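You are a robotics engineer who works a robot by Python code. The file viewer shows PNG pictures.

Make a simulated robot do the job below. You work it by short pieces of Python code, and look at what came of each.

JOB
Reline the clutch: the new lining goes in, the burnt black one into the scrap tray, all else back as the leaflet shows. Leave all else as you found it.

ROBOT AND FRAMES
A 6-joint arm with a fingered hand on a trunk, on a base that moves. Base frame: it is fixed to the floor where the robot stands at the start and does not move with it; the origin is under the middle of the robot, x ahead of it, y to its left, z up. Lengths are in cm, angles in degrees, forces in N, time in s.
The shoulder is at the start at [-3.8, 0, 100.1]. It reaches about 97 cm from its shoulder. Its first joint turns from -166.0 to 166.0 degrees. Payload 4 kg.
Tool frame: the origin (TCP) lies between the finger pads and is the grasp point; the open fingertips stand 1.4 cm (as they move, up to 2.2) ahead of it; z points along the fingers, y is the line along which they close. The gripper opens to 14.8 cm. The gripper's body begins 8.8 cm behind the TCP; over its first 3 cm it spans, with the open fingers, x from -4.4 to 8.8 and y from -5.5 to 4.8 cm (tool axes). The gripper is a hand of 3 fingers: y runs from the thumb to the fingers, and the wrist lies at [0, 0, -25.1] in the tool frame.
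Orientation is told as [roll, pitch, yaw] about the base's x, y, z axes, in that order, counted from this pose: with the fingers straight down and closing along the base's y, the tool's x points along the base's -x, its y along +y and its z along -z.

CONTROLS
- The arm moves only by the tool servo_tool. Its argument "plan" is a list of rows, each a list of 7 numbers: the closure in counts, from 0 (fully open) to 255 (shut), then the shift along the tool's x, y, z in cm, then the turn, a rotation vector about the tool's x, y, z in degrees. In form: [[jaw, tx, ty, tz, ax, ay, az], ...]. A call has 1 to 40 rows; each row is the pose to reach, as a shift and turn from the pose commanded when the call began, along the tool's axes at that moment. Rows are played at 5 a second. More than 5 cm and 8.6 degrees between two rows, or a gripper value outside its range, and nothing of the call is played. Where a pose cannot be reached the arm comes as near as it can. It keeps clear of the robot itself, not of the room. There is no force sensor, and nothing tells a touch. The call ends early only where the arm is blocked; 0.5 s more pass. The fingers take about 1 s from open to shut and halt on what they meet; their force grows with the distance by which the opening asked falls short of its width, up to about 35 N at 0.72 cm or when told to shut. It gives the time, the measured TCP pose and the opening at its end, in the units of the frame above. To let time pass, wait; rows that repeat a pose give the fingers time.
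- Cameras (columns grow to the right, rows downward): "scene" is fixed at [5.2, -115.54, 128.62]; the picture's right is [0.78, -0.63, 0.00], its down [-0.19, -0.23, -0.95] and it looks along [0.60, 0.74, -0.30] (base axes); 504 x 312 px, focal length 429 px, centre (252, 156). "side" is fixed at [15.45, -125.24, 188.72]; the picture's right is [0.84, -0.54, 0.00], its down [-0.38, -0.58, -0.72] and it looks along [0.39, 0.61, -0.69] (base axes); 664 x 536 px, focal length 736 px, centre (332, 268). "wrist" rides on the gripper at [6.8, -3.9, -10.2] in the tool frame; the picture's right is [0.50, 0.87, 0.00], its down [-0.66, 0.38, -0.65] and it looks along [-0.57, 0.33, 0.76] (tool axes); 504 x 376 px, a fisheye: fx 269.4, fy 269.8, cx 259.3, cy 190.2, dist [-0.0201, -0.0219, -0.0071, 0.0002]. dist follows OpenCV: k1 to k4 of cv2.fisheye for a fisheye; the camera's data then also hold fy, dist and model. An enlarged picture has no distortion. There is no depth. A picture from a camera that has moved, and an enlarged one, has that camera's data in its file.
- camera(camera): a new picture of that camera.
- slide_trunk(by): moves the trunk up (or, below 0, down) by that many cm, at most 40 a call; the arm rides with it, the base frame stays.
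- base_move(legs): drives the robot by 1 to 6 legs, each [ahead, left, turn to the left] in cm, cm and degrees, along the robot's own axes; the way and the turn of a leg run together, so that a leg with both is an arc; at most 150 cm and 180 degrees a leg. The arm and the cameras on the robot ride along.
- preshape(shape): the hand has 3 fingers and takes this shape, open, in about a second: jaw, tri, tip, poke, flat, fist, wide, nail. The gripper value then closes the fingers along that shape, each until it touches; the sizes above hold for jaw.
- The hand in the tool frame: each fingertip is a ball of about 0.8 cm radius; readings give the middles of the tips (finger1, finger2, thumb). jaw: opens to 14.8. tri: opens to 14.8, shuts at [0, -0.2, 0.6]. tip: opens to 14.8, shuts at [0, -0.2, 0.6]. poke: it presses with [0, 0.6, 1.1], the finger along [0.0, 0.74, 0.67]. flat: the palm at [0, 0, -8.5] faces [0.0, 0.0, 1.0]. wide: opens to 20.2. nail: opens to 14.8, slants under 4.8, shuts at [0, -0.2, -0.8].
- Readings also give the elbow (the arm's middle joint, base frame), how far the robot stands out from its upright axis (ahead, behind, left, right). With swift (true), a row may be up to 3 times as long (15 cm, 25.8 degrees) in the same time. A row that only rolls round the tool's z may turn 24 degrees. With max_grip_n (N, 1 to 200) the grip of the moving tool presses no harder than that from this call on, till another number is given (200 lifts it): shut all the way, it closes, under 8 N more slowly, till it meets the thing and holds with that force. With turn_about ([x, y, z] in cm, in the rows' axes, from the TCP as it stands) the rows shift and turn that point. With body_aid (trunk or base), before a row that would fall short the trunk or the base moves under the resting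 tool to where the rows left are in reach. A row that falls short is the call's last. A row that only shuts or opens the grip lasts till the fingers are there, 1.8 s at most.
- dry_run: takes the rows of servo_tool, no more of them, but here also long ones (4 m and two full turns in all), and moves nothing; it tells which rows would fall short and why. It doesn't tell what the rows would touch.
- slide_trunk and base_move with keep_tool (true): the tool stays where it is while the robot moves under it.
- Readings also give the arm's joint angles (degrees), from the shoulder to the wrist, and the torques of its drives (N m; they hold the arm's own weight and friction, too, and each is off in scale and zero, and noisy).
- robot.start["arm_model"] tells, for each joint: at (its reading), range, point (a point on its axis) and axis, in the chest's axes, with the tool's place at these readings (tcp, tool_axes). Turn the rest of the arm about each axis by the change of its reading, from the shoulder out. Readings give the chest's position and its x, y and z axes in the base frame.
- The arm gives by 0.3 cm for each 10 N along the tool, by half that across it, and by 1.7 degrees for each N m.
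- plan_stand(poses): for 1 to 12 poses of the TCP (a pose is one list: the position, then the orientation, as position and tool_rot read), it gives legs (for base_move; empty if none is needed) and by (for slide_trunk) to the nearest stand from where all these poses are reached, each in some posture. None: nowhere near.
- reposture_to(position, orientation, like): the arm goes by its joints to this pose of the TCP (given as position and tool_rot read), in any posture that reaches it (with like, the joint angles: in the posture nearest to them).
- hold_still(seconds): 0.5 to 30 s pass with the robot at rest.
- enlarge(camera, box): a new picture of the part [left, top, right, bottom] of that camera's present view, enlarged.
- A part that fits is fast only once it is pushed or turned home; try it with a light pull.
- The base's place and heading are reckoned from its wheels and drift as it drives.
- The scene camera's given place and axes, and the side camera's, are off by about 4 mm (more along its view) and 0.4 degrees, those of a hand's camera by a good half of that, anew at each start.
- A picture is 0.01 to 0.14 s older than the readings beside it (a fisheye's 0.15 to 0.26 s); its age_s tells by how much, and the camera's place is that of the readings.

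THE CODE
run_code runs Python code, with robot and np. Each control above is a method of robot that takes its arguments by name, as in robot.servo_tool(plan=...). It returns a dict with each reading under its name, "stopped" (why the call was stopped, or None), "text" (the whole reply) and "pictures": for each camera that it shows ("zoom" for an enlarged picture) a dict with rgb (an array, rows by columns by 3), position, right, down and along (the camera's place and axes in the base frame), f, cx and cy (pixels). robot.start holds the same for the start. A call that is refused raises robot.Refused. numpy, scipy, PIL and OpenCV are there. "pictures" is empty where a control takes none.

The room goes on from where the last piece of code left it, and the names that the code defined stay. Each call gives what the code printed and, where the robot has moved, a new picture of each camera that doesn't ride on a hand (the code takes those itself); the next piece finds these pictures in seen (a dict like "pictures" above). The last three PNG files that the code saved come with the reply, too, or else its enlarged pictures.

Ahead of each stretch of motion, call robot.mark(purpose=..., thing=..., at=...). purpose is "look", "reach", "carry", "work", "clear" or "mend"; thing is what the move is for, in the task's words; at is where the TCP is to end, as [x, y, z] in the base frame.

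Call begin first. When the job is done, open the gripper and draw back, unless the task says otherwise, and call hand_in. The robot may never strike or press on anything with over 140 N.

Request:
begin()

```text
The code runs in /workdir/runs/start0.
t: 0.0
position: [25.67, -32.23, 102.73]
tool_rot: [0.0, -0.1, 0.0]
opening: 14.79
shape: jaw
fingertips: [[7.1, 4.09, 0.53], [-7.04, 4.1, 0.64], [-0.03, -8.21, 0.58]]
joint angles: [53.9, 2.2, 0.0, 101.4, 9.7, 69.9, -146.8]
joint torques: [1.13, -12.62, -0.1, -7.69, 0.01, 0.12, 0.06]
elbow: [6.65, -4.16, 135.98]
trunk travel left (down, up): [-15.0, 16.7]
robot x, y, heading: [0.09, 0.13, 0.1]
stands out: [33.9, 31.6, 36.8, 41.2]
chest position: [-6.79, -0.13, 100.71]
chest axes: [[0.9806, 0.0, -0.196], [0.0, 1.0, 0.0], [0.196, 0.0, 0.9806]]
at 0 s; pictures: scene, side
```

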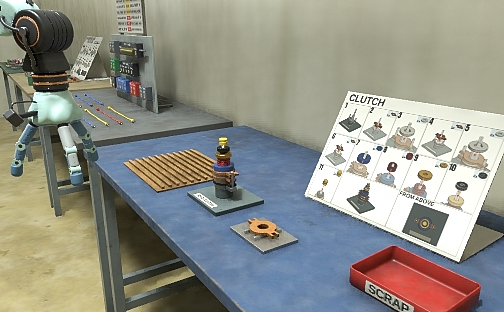

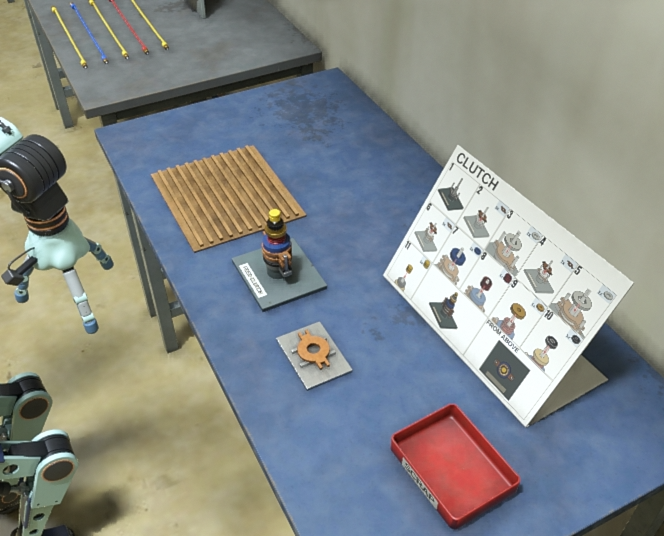

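```python
from PIL import Image
import json
print({k:v for k,v in robot.start.items() if k not in('pictures','text')})
def save(p,name,s=1):
    im=Image.fromarray(np.asarray(p['rgb']).astype(np.uint8))
    if s!=1: im=im.resize((int(im.width*s),int(im.height*s)),Image.LANCZOS)
    im.save(name); return im
def zoom(cam,box,name=None,s=1):
    r=robot.enlarge(camera=cam,box=box)
    p=r['pictures']['zoom']
    if name: save(p,name,s)
    return p
z1=zoom('scene',[300,85,504,265],'a.png')
z2=zoom('side',[380,140,640,430],'b.png')
z3=zoom('side',[220,190,340,320],'c.png')
print(z1['rgb'].shape,z2['rgb'].shape,z3['rgb'].shape, {k:v for k,v in z3.items() if k!='rgb'})
```

```text
{'stopped': None, 't': 0.0, 'position': [25.67, -32.23, 102.73], 'tool_rot': [0.0, -0.1, 0.0], 'opening': 14.79, 'shape': 'jaw', 'fingertips': [[7.1, 4.09, 0.53], [-7.04, 4.1, 0.64], [-0.03, -8.21, 0.58]], 'joint angles': [53.9, 2.2, 0.0, 101.4, 9.7, 69.9, -146.8], 'joint torques': [1.13, -12.62, -0.1, -7.69, 0.01, 0.12, 0.06], 'elbow': [6.65, -4.16, 135.98], 'trunk travel left (down, up)': [-15.0, 16.7], 'robot x, y, heading': [0.09, 0.13, 0.1], 'stands out': [33.9, 31.6, 36.8, 41.2], 'chest position': [-6.79, -0.13, 100.71], 'chest axes': [[0.9806, 0.0, -0.196], [0.0, 1.0, 0.0], [0.196, 0.0, 0.9806]], 'arm_model': {'at': [53.94, 2.23, 0.0, 101.39, 9.72, 69.92, -146.77], 'range': [[-164.0, 164.0], [-84.0, 118.0], [0.0, 0.0], [2.0, 147.0], [-164.0, 164.0], [-115.0, 115.0], [-172.0, 172.0]], 'point': [[3.0, 0.0, -16.75], [3.0, 0.0, 0.0], [3.26, -0.35, 11.22], [6.1, -4.25, 37.26], [12.95, -13.66, 38.35], [26.4, -32.13, 32.82], [27.77, -32.13, 25.96]], 'axis': [[0.0, 0.0, -1.0], [0.8084, 0.5887, 0.0], [0.0, 0.0, 0.0], [0.8084, 0.5887, 0.0], [0.5721, -0.7856, -0.2355], [0.8202, 0.5481, 0.1641], [0.1963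, -0.0001, -0.9805]], 'slides': [False, False, False, False, False, False, False], 'tcp': [31.32, -32.13, 8.24], 'tool_axes': [[-0.9805, 0.0, -0.1963], [0.0, 1.0, -0.0001], [0.1963, -0.0001, -0.9805]]}}
(312, 504, 3) (536, 664, 3) (536, 664, 3) {'position': array([  15.45, -125.24,  188.72]), 'right': array([ 0.8404, -0.542 ,  0.    ]), 'down': array([-0.3761, -0.5831, -0.7201]), 'along': array([ 0.3903,  0.6052, -0.6939]), 'f': 3035.9, 'cx': 546.4, 'cy': 321.6, 'age_s': 0.069}
at 0 s; pictures: a.png, b.png, c.png
```

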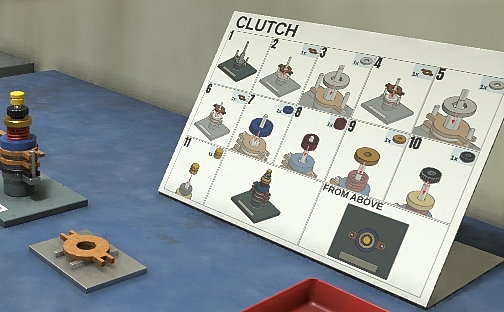

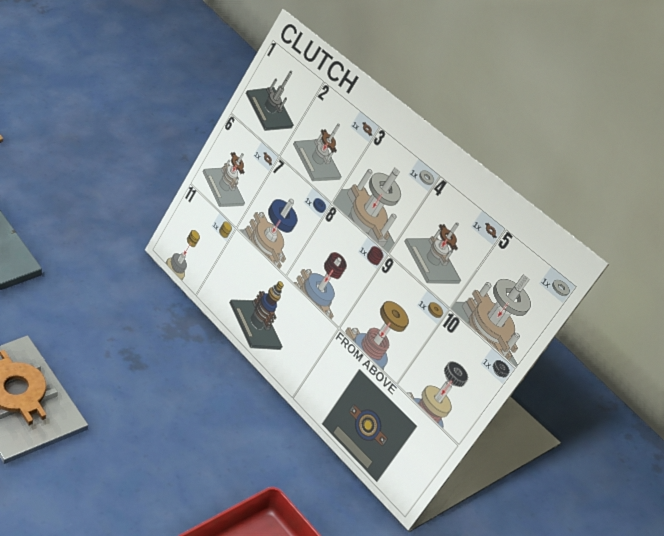

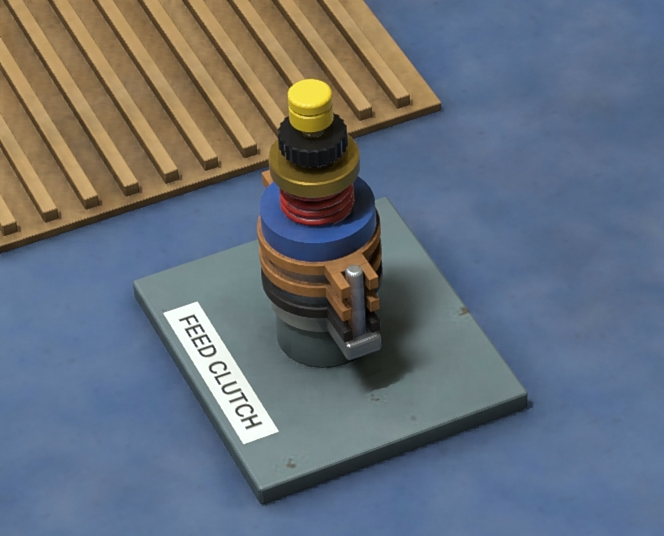

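```python
z1=zoom('side',[430,155,530,255],'a.png',1.5)
z2=zoom('side',[500,200,620,340],'b.png',1.5)
z3=zoom('side',[385,205,505,325],'c.png',1.5)
```

```text
at 0 s; pictures: a.png, b.png, c.png
```

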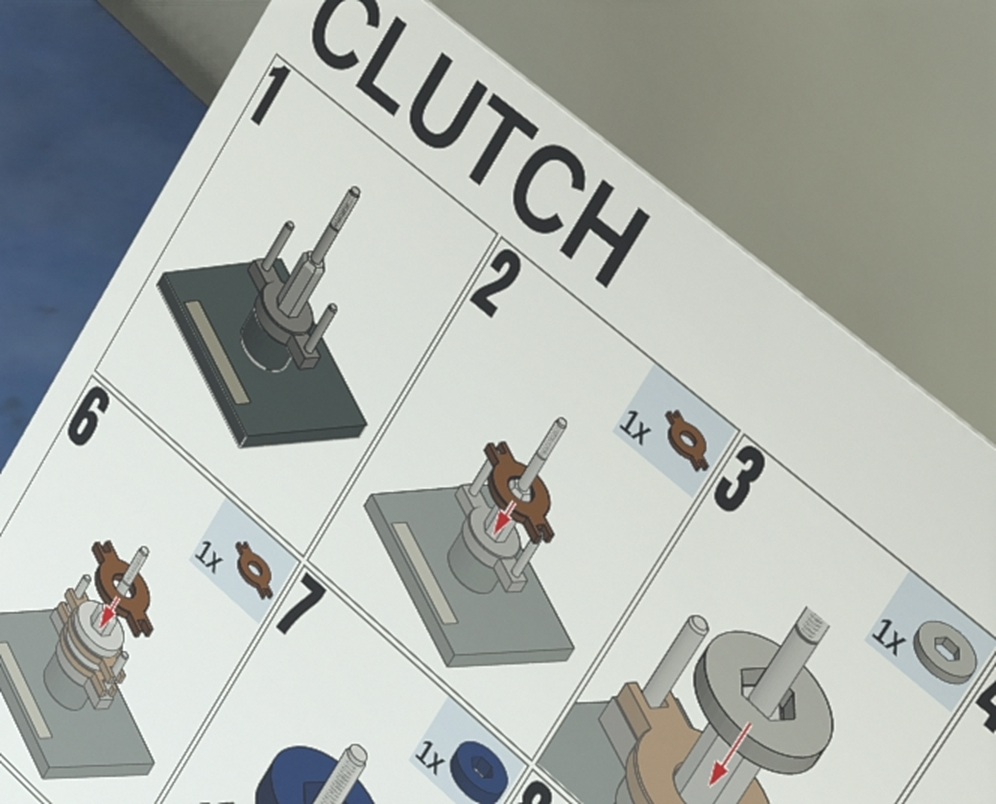

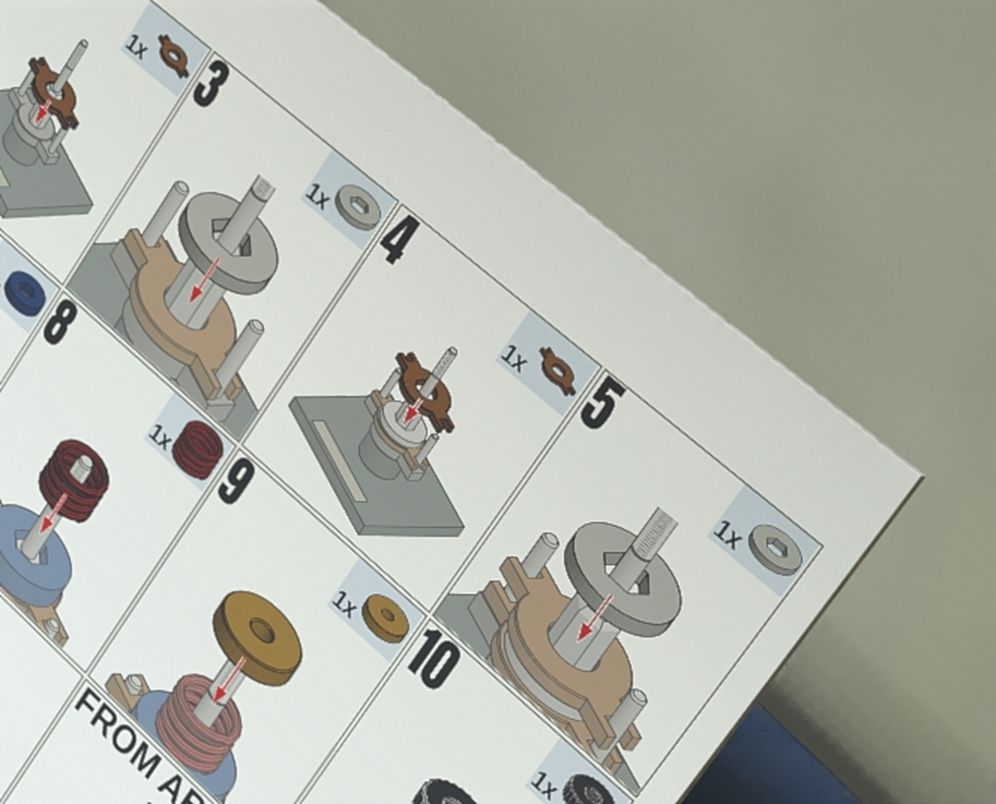

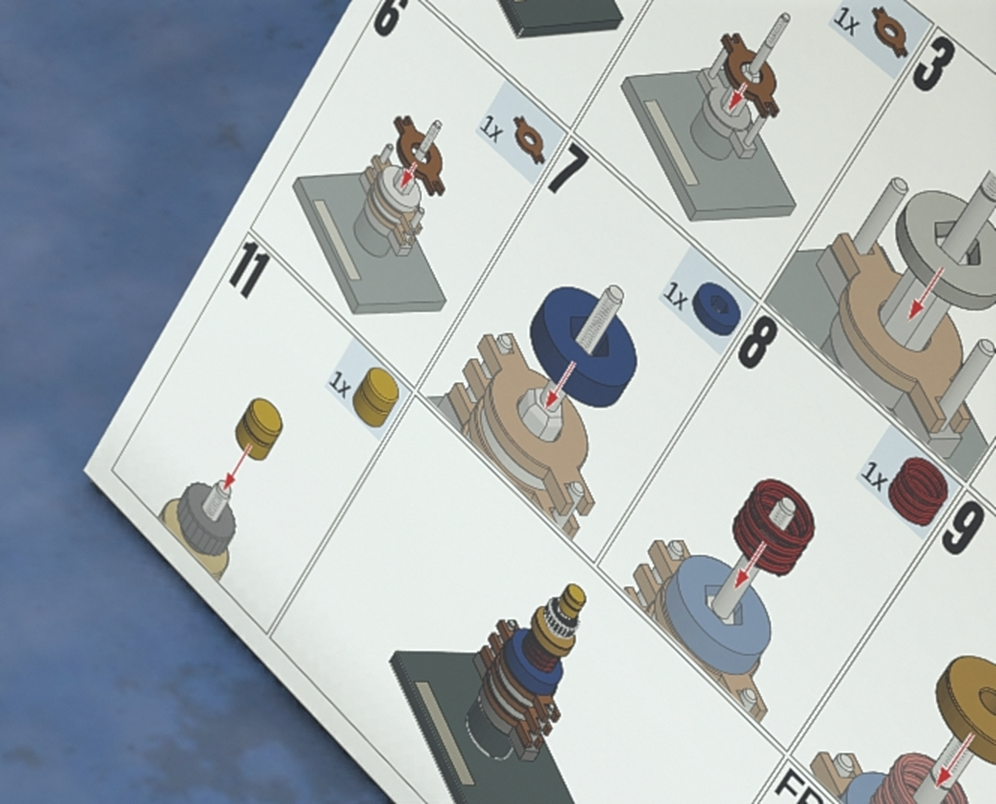

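```python
z1=zoom('scene',[330,95,420,150],'a.png',2)
z2=zoom('scene',[410,105,504,175],'b.png',2)
z3=zoom('scene',[315,135,410,205],'c.png',2)
```

```text
at 0 s; pictures: a.png, b.png, c.png
```

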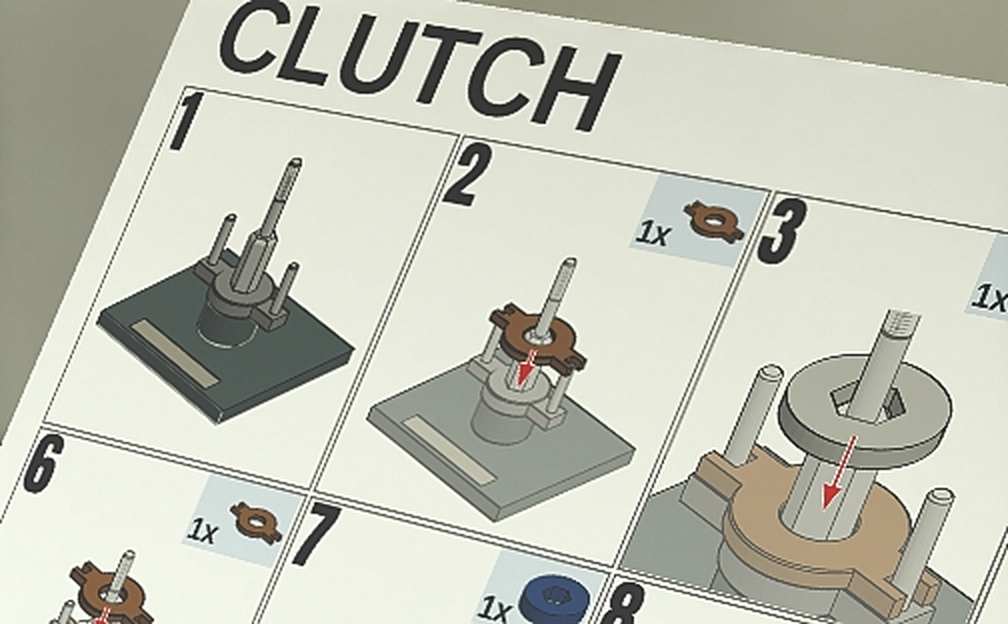

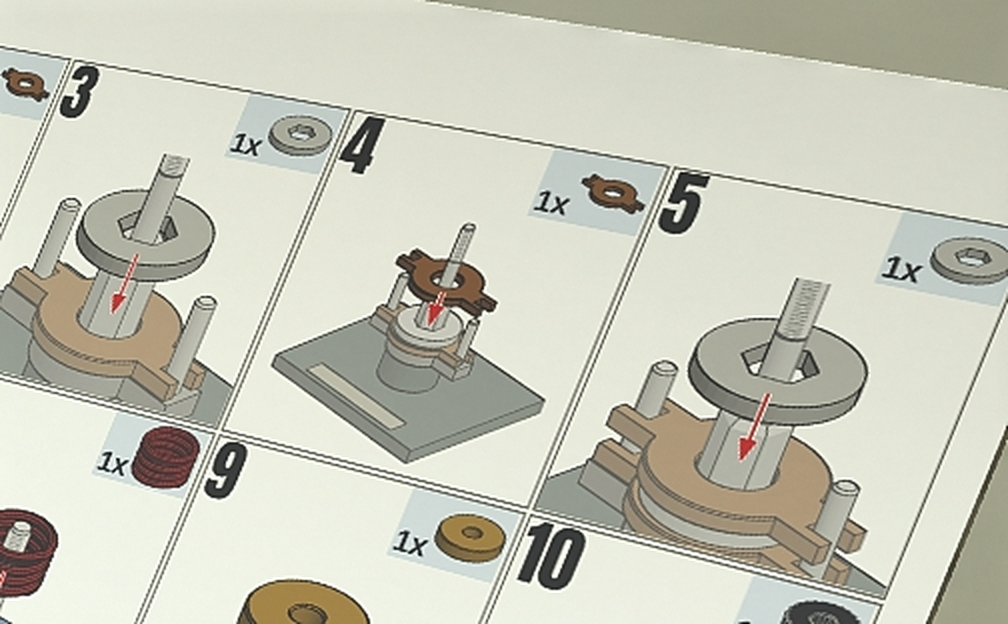

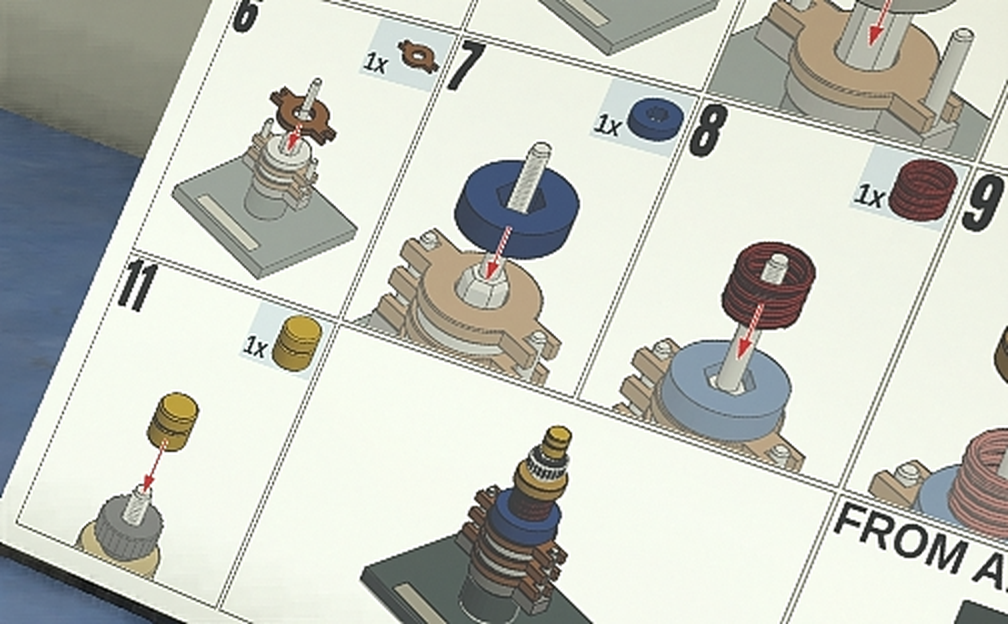

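```python
z1=zoom('scene',[390,155,480,245],'a.png',2.5)
z2=zoom('scene',[185,130,270,220],'b.png',2.5)
z3=zoom('side',[270,310,365,395],'c.png',1.5)
```

```text
at 0 s; pictures: a.png, b.png, c.png
```

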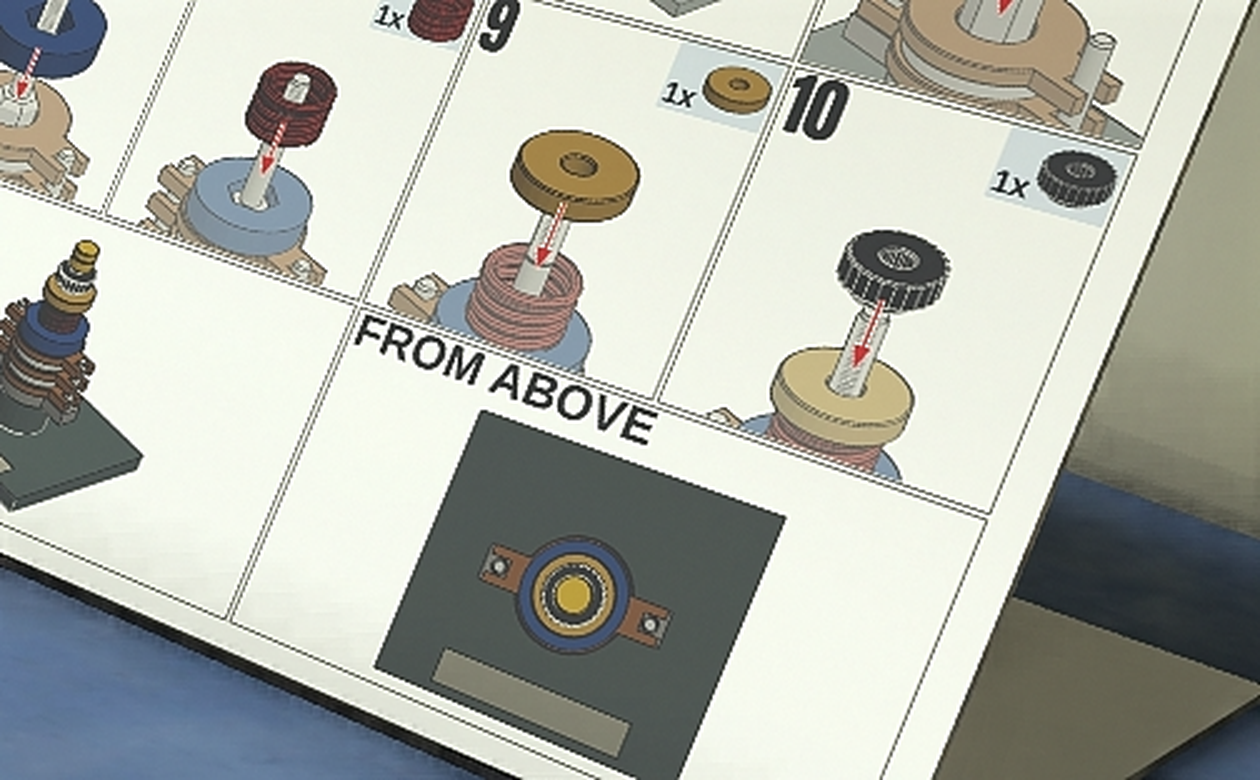

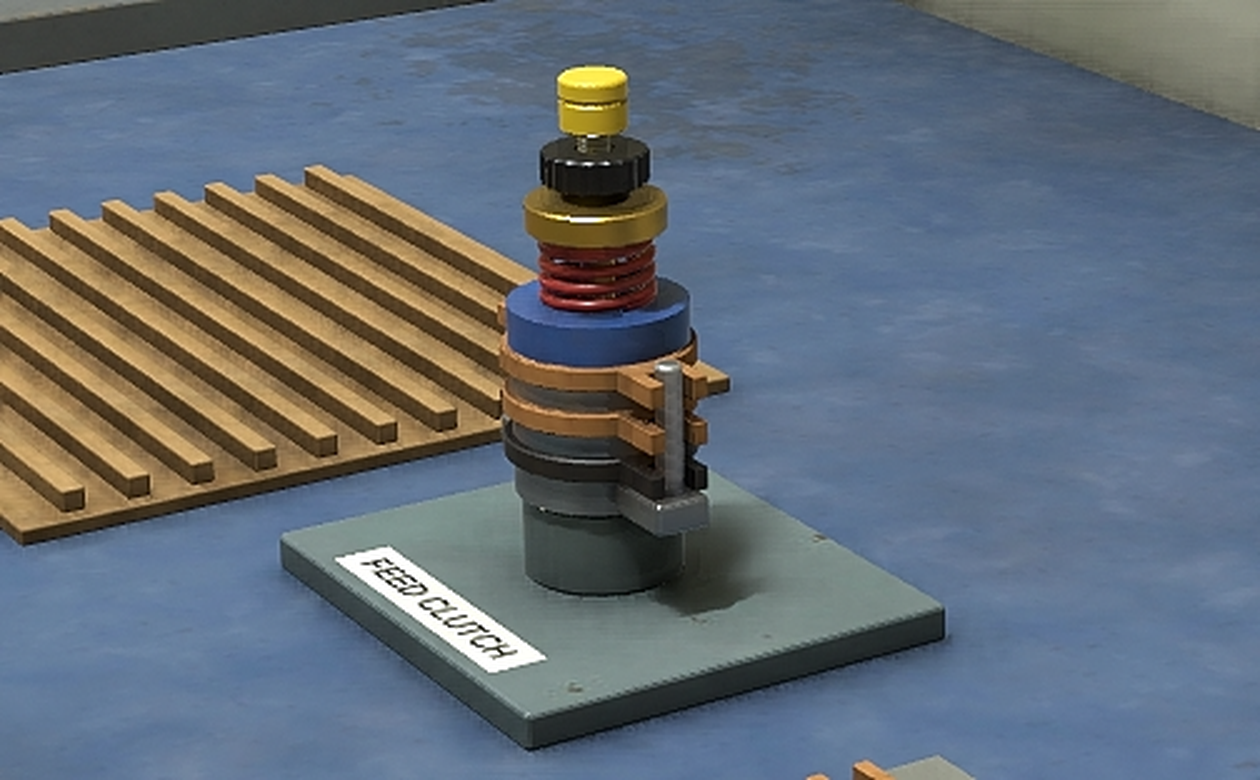

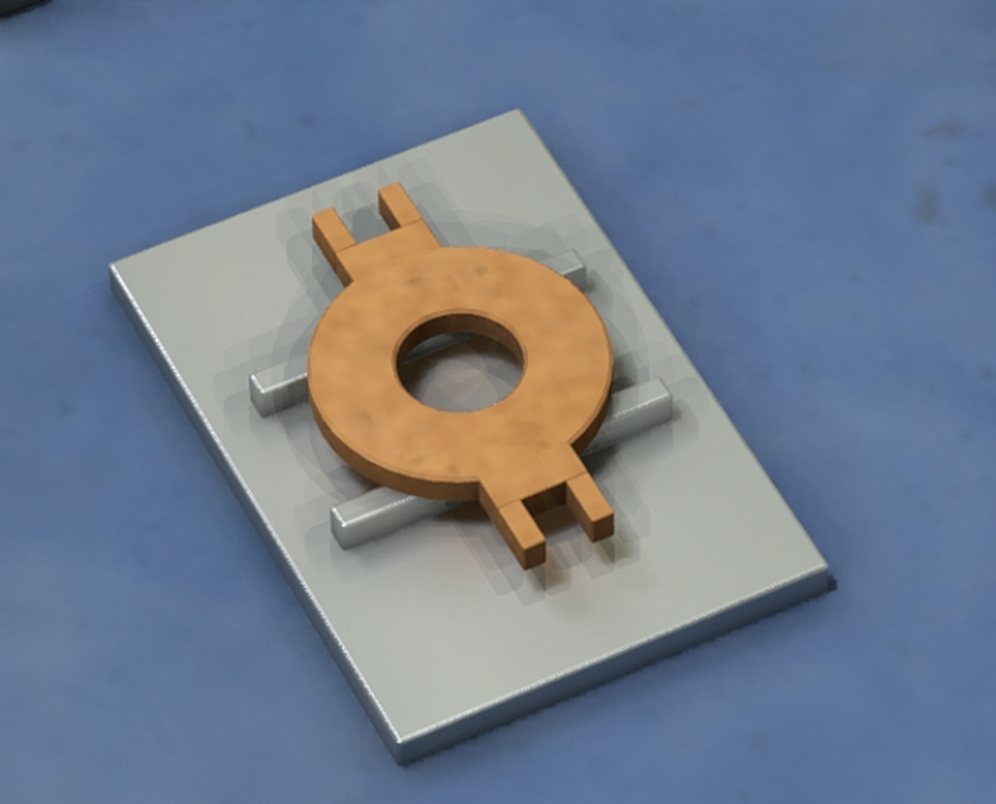

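```python
import cv2
from scipy.spatial.transform import Rotation as Rot
from scipy.optimize import least_squares
np.set_printoptions(precision=3,suppress=True,linewidth=160)
zs=zoom('scene',[195,132,255,198],'a.png',3)
zd=zoom('side',[238,200,318,290],'b.png',2)
r=robot.camera(camera='wrist'); w=r['pictures']['wrist']; save(w,'c.png',2)
for p in (zs,zd,w): print({k:v for k,v in p.items() if k!='rgb'})
print({k:{a:b for a,b in v.items() if a!='rgb'} for k,v in robot.start['pictures'].items()})
```

```text
{'position': array([   5.2 , -115.54,  128.62]), 'right': array([ 0.78 , -0.626,  0.   ]), 'down': array([-0.188, -0.234, -0.954]), 'along': array([ 0.597,  0.744, -0.3  ]), 'f': 2026.1, 'cx': 379.6, 'cy': 113.5, 'age_s': 0.068}
{'position': array([  15.45, -125.24,  188.72]), 'right': array([ 0.84 , -0.542,  0.   ]), 'down': array([-0.376, -0.583, -0.72 ]), 'along': array([ 0.39 ,  0.605, -0.694]), 'f': 4385.2, 'cx': 653.6, 'cy': 405.0, 'age_s': 0.069}
{'position': array([ 18.89, -36.1 , 112.75]), 'right': array([-0.5  ,  0.866, -0.   ]), 'down': array([0.656, 0.379, 0.653]), 'along': array([ 0.566,  0.326, -0.757]), 'f': 269.4, 'cx': 259.3, 'cy': 190.2, 'fy': 269.8, 'dist': array([-0.02 , -0.022, -0.007,  0.   ]), 'model': 'fisheye', 'age_s': 0.172}
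{'scene': {'position': array([   5.2 , -115.54,  128.62]), 'right': array([ 0.78 , -0.626,  0.   ]), 'down': array([-0.188, -0.234, -0.954]), 'along': array([ 0.597,  0.744, -0.3  ]), 'f': 428.6, 'cx': 252.0, 'cy': 156.0, 'age_s': 0.068}, 'wrist': {'position': array([ 18.89, -36.1 , 112.75]), 'right': array([-0.5  ,  0.866, -0.   ]), 'down': array([0.656, 0.379, 0.653]), 'along': array([ 0.566,  0.326, -0.757]), 'f': 269.4, 'cx': 259.3, 'cy': 190.2, 'fy': 269.8, 'dist': array([-0.02 , -0.022, -0.007,  0.   ]), 'model': 'fisheye', 'age_s': 0.172}, 'side': {'position': array([  15.45, -125.24,  188.72]), 'right': array([ 0.84 , -0.542,  0.   ]), 'down': array([-0.376, -0.583, -0.72 ]), 'along': array([ 0.39 ,  0.605, -0.694]), 'f': 736.3, 'cx': 332.0, 'cy': 268.0, 'age_s': 0.069}}
at 0 s; pictures: a.png, b.png, c.png
```

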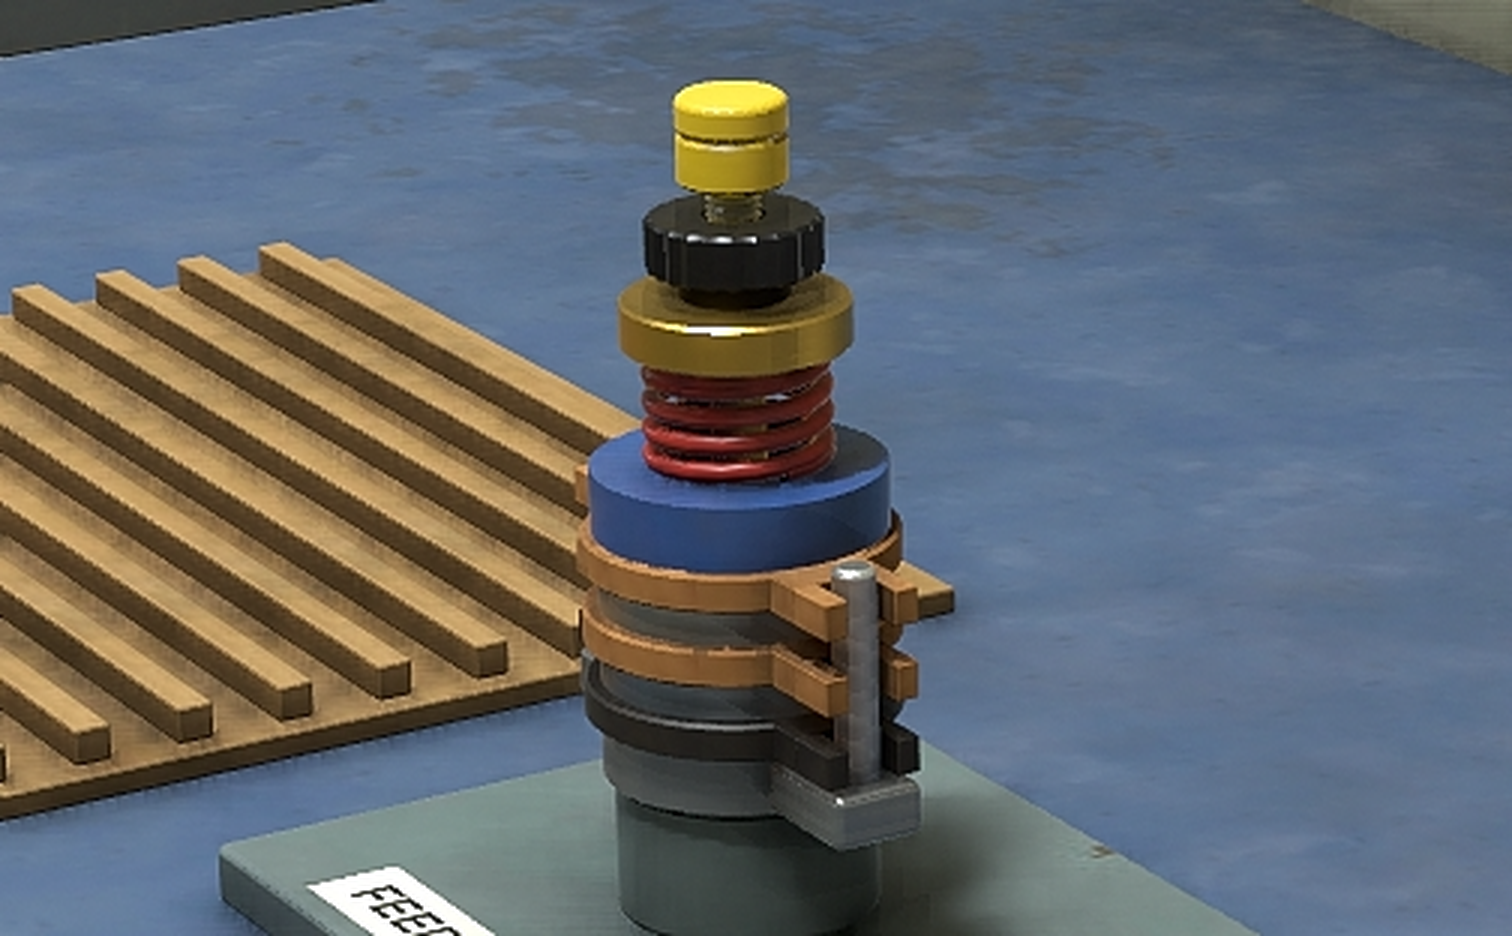

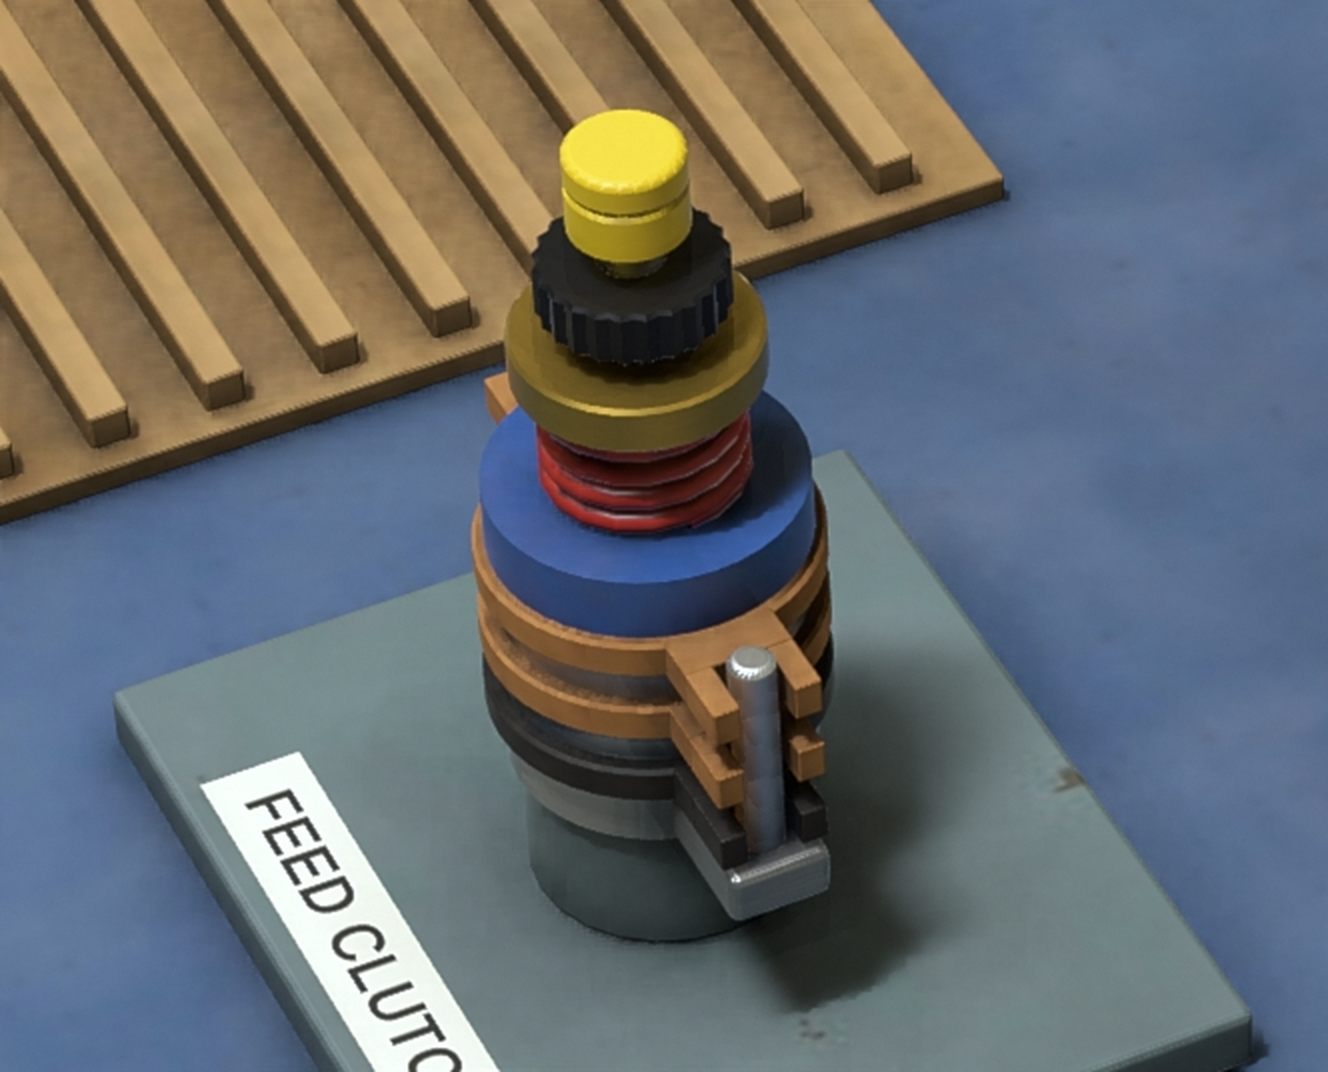

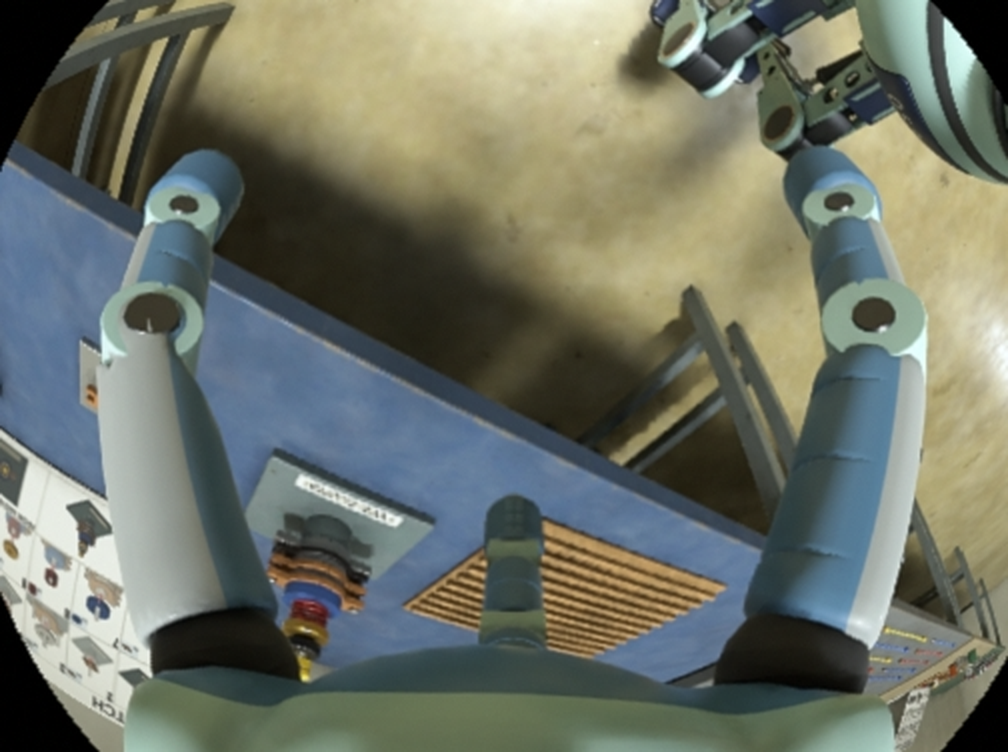

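```python
def ray(p,u,v):
    x=(u-p['cx'])/p['f']; y=(v-p['cy'])/p.get('fy',p['f'])
    if p.get('model')=='fisheye':
        td=np.hypot(x,y); k=p['dist']; th=td
        for _ in range(20):
            f=th*(1+k[0]*th**2+k[1]*th**4+k[2]*th**6+k[3]*th**8)-td
            df=1+3*k[0]*th**2+5*k[1]*th**4+7*k[2]*th**6+9*k[3]*th**8
            th-=f/df
        s=np.sin(th)/max(td,1e-9)
        d=p['right']*x*s+p['down']*y*s+p['along']*np.cos(th)
    else:
        d=p['right']*x+p['down']*y+p['along']
    return np.array(p['position'],float), d/np.linalg.norm(d)
def proj(p,X):
    X=np.atleast_2d(np.asarray(X,float))-p['position']
    x,y,z=X@p['right'],X@p['down'],X@p['along']
    if p.get('model')=='fisheye':
        r=np.hypot(x,y); th=np.arctan2(r,z); k=p['dist']
        td=th*(1+k[0]*th**2+k[1]*th**4+k[2]*th**6+k[3]*th**8)
        return np.c_[p['cx']+p['f']*td*x/r, p['cy']+p['fy']*td*y/r]
    return np.c_[p['cx']+p['f']*x/z, p['cy']+p.get('fy',p['f'])*y/z]
def tri(*obs):
    A=np.zeros((3,3)); b=np.zeros(3); R=[]
    for p,u,v in obs:
        o,d=ray(p,u,v); M=np.eye(3)-np.outer(d,d); A+=M; b+=M@o; R.append((o,M))
    X=np.linalg.solve(A,b)
    return X,[round(float(np.linalg.norm(M@(X-o))),2) for o,M in R]
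def onz(p,u,v,z):
    o,d=ray(p,u,v); return o+d*(z-o[2])/d[2]
print('cap',tri((zs,730/3,100/3),(zd,624/2,150/2)))
print('pin',tri((zs,854/3,570/3),(zd,751/2,661/2)))
print('basecorner',tri((zs,221/3,850/3),(zd,117/2,696/2)))
print('rack corner',tri((zs,954/3,590/3),(zd,1003/2,178/2)))
print('slat end',tri((zs,492/3,645/3),(zd,786/2,196/2)))
S0=robot.start['pictures']['scene']; D0=robot.start['pictures']['side']
print('new',tri((S0,262,225),(D0,313.5,348.3)))
print('tray',tri((S0,351,266),(D0,391,438)))
a=zoom('scene',[220,205,305,262],'a.png',2.5)
b=zoom('scene',[115,135,240,205],'b.png',2.5)
c=zoom('side',[140,135,320,260],'c.png',2)
```

```text
cap (array([ 64.213, -30.183, 100.605]), [0.19, 0.19])
pin (array([ 63.771, -34.277,  93.058]), [0.21, 0.21])
basecorner (array([ 58.118, -21.624,  85.202]), [0.22, 0.22])
rack corner (array([ 78.508, -17.512,  84.673]), [0.23, 0.23])
slat end (array([ 74.277, -11.028,  82.153]), [2.62, 2.62])
new (array([ 58.581, -52.351,  87.261]), [0.05, 0.05])
tray (array([ 58.646, -75.755,  88.687]), [0.2, 0.2])
at 0 s; pictures: a.png, b.png, c.png
```

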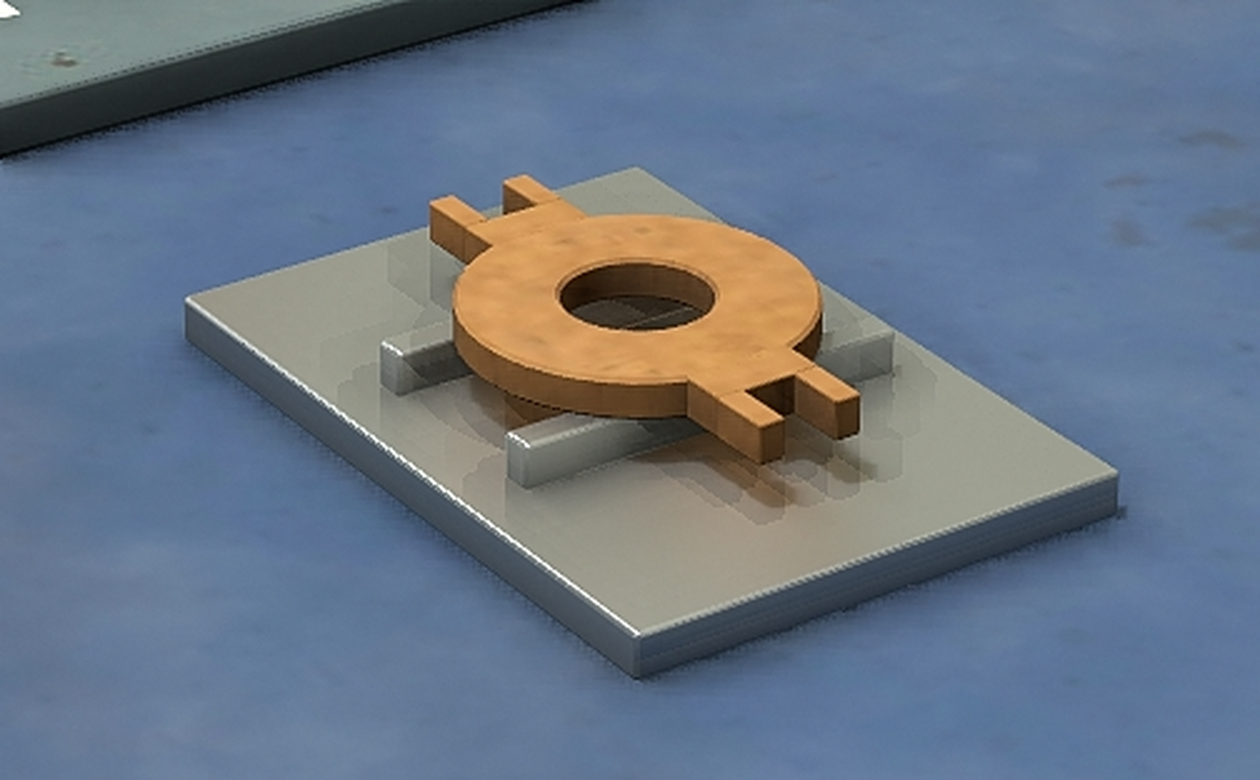

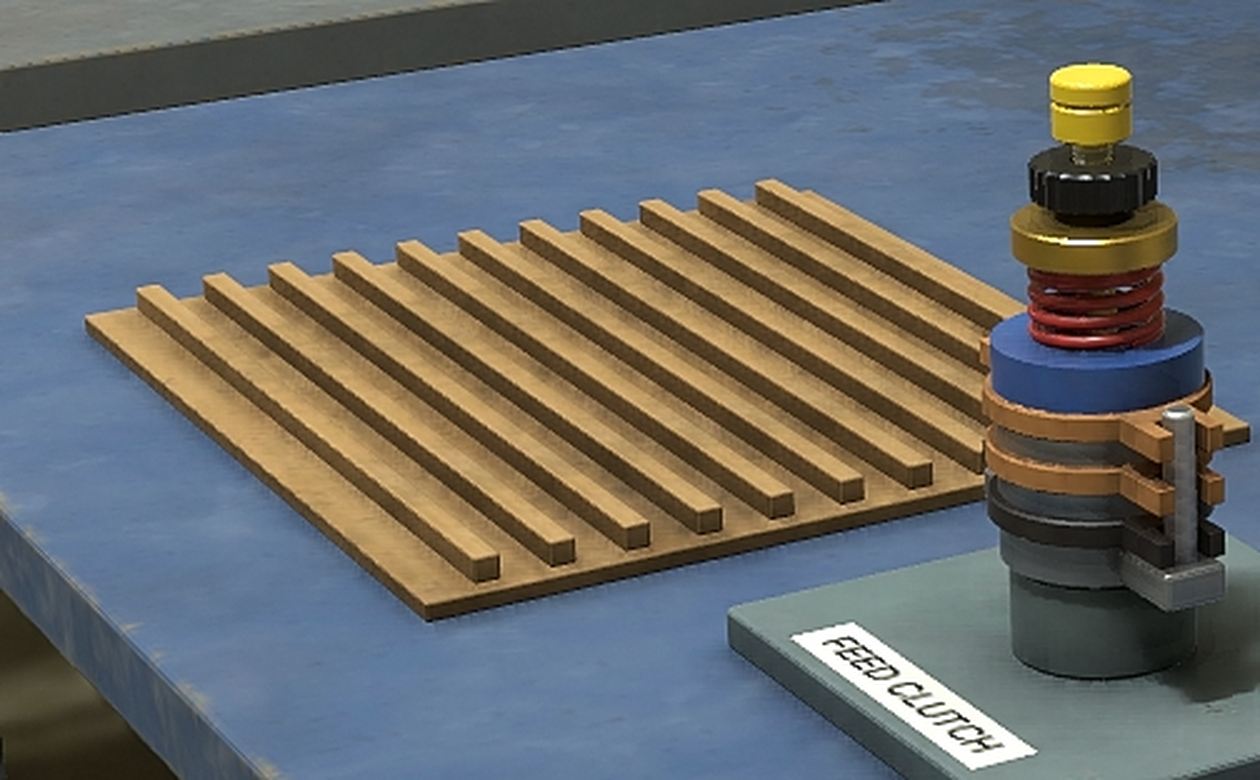

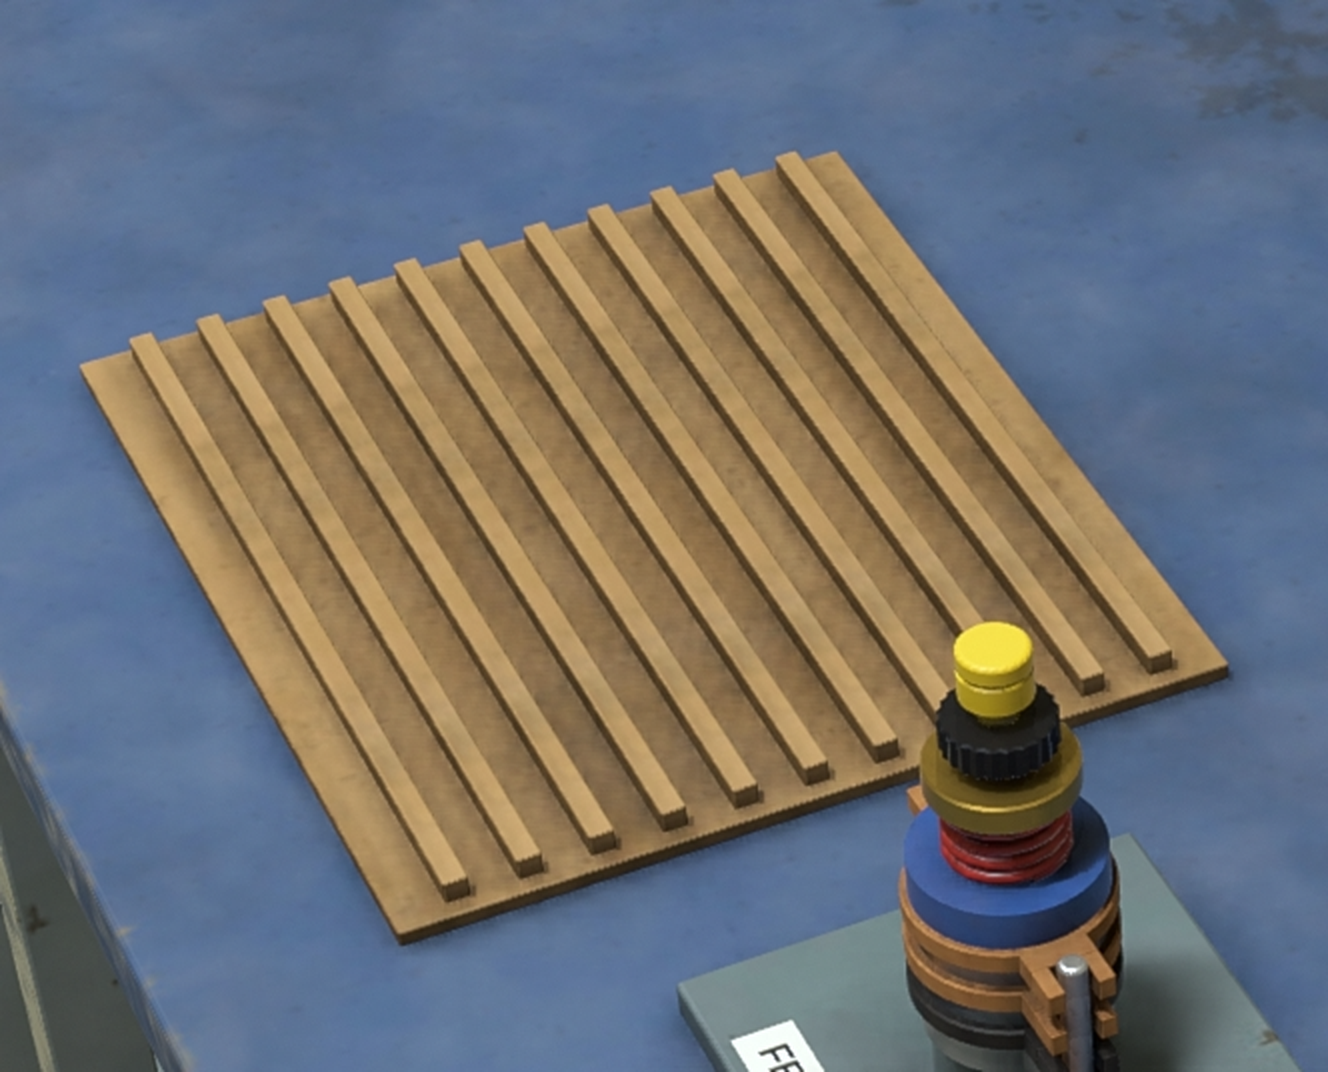

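```python
zA,zB,zC=a,b,c
zN=zoom('side',[270,310,365,395])
CORR=[]
def T(n,*o):
    X,e=tri(*o); CORR.append((n,o)); print(n,X,e); return X
T('rack FL',(zB,85/2.5,317/2.5),(zC,80/2,367/2))
T('rack FR',(zB,427/2.5,605/2.5),(zC,401/2,932/2))
T('rack BR',(zB,1248/2.5,427/2.5),(zC,1227/2,665/2))
T('rack BL',(zB,811/2.5,191/2.5),(zC,836/2,152/2))
T('slat0 R',(zB,486/2.5,559/2.5),(zC,456/2,882/2))
T('slat0 L',(zB,148/2.5,286/2.5),(zC,141/2,335/2))
T('slat10 L',(zB,766/2.5,181/2.5),(zC,786/2,154/2))
T('slat6 R',(zB,921/2.5,465/2.5),(zC,886/2,741/2))
T('card FL',(zA,187/2.5,300/2.5),(zN,111/1.5,266/1.5))
T('card FR',(zA,638/2.5,637/2.5),(zN,400/1.5,742/1.5))
T('card BR',(zA,1116/2.5,470/2.5),(zN,827/1.5,567/1.5))
T('card BL',(zA,637/2.5,167/2.5),(zN,519/1.5,109/1.5))
T('new c',(zA,637/2.5,294/2.5),(zN,460/1.5,361/1.5))
T('new p1',(zA,761/2.5,427/2.5),(zN,525/1.5,548/1.5))
T('new p2',(zA,859/2.5,397/2.5),(zN,613/1.5,514/1.5))
T('new p3',(zA,430/2.5,202/2.5),(zN,313/1.5,215/1.5))
T('new p4',(zA,525/2.5,175/2.5),(zN,399/1.5,184/1.5))
h1=zoom('scene',[0,80,120,200],'a.png',2.5)
h2=zoom('side',[0,200,140,345],'b.png',2)
def Rof(rot):
    return Rot.from_euler('xyz',rot,degrees=True).as_matrix()@np.diag([-1,1,-1.])
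s=robot.start; R=Rof(s['tool_rot']); tips=np.array(s['fingertips'])@R.T+s['position']
print(tips, proj(h1,tips)*2.5, proj(h2,tips)*2)
```

```text
rack FL [55.703 15.299 84.364] [0.26, 0.26]
rack FR [ 52.809 -14.677  84.517] [0.22, 0.22]
rack BR [ 78.488 -17.465  84.642] [0.23, 0.23]
rack BL [81.577 12.586 84.458] [0.28, 0.28]
slat0 R [ 54.738 -14.457  85.308] [0.23, 0.23]
slat0 L [57.693 14.745 85.165] [0.26, 0.26]
slat10 L [79.629 12.353 85.243] [0.27, 0.27]
slat6 R [ 67.906 -15.808  85.394] [0.25, 0.25]
card FL [ 55.163 -45.181  85.106] [0.21, 0.21]
card FR [ 53.869 -58.081  85.225] [0.2, 0.2]
card BR [ 62.602 -59.047  85.368] [0.18, 0.18]
card BL [ 63.984 -46.07   85.172] [0.2, 0.2]
new c [ 58.894 -52.095  86.76 ] [0.2, 0.2]
new p1 [ 57.551 -56.552  86.745] [0.2, 0.2]
new p2 [ 59.349 -56.754  86.735] [0.2, 0.2]
new p3 [ 58.469 -47.392  86.688] [0.2, 0.2]
new p4 [ 60.261 -47.638  86.722] [0.19, 0.19]
[[ 18.571 -28.14  102.188]
 [ 32.711 -28.13  102.102]
 [ 25.701 -40.44  102.15 ]] [[114.302 572.713]
 [602.208 485.104]
 [502.155 635.406]] [[186.633 707.765]
 [802.227 470.585]
 [692.725 929.119]]
at 0 s; pictures: a.png, b.png
```

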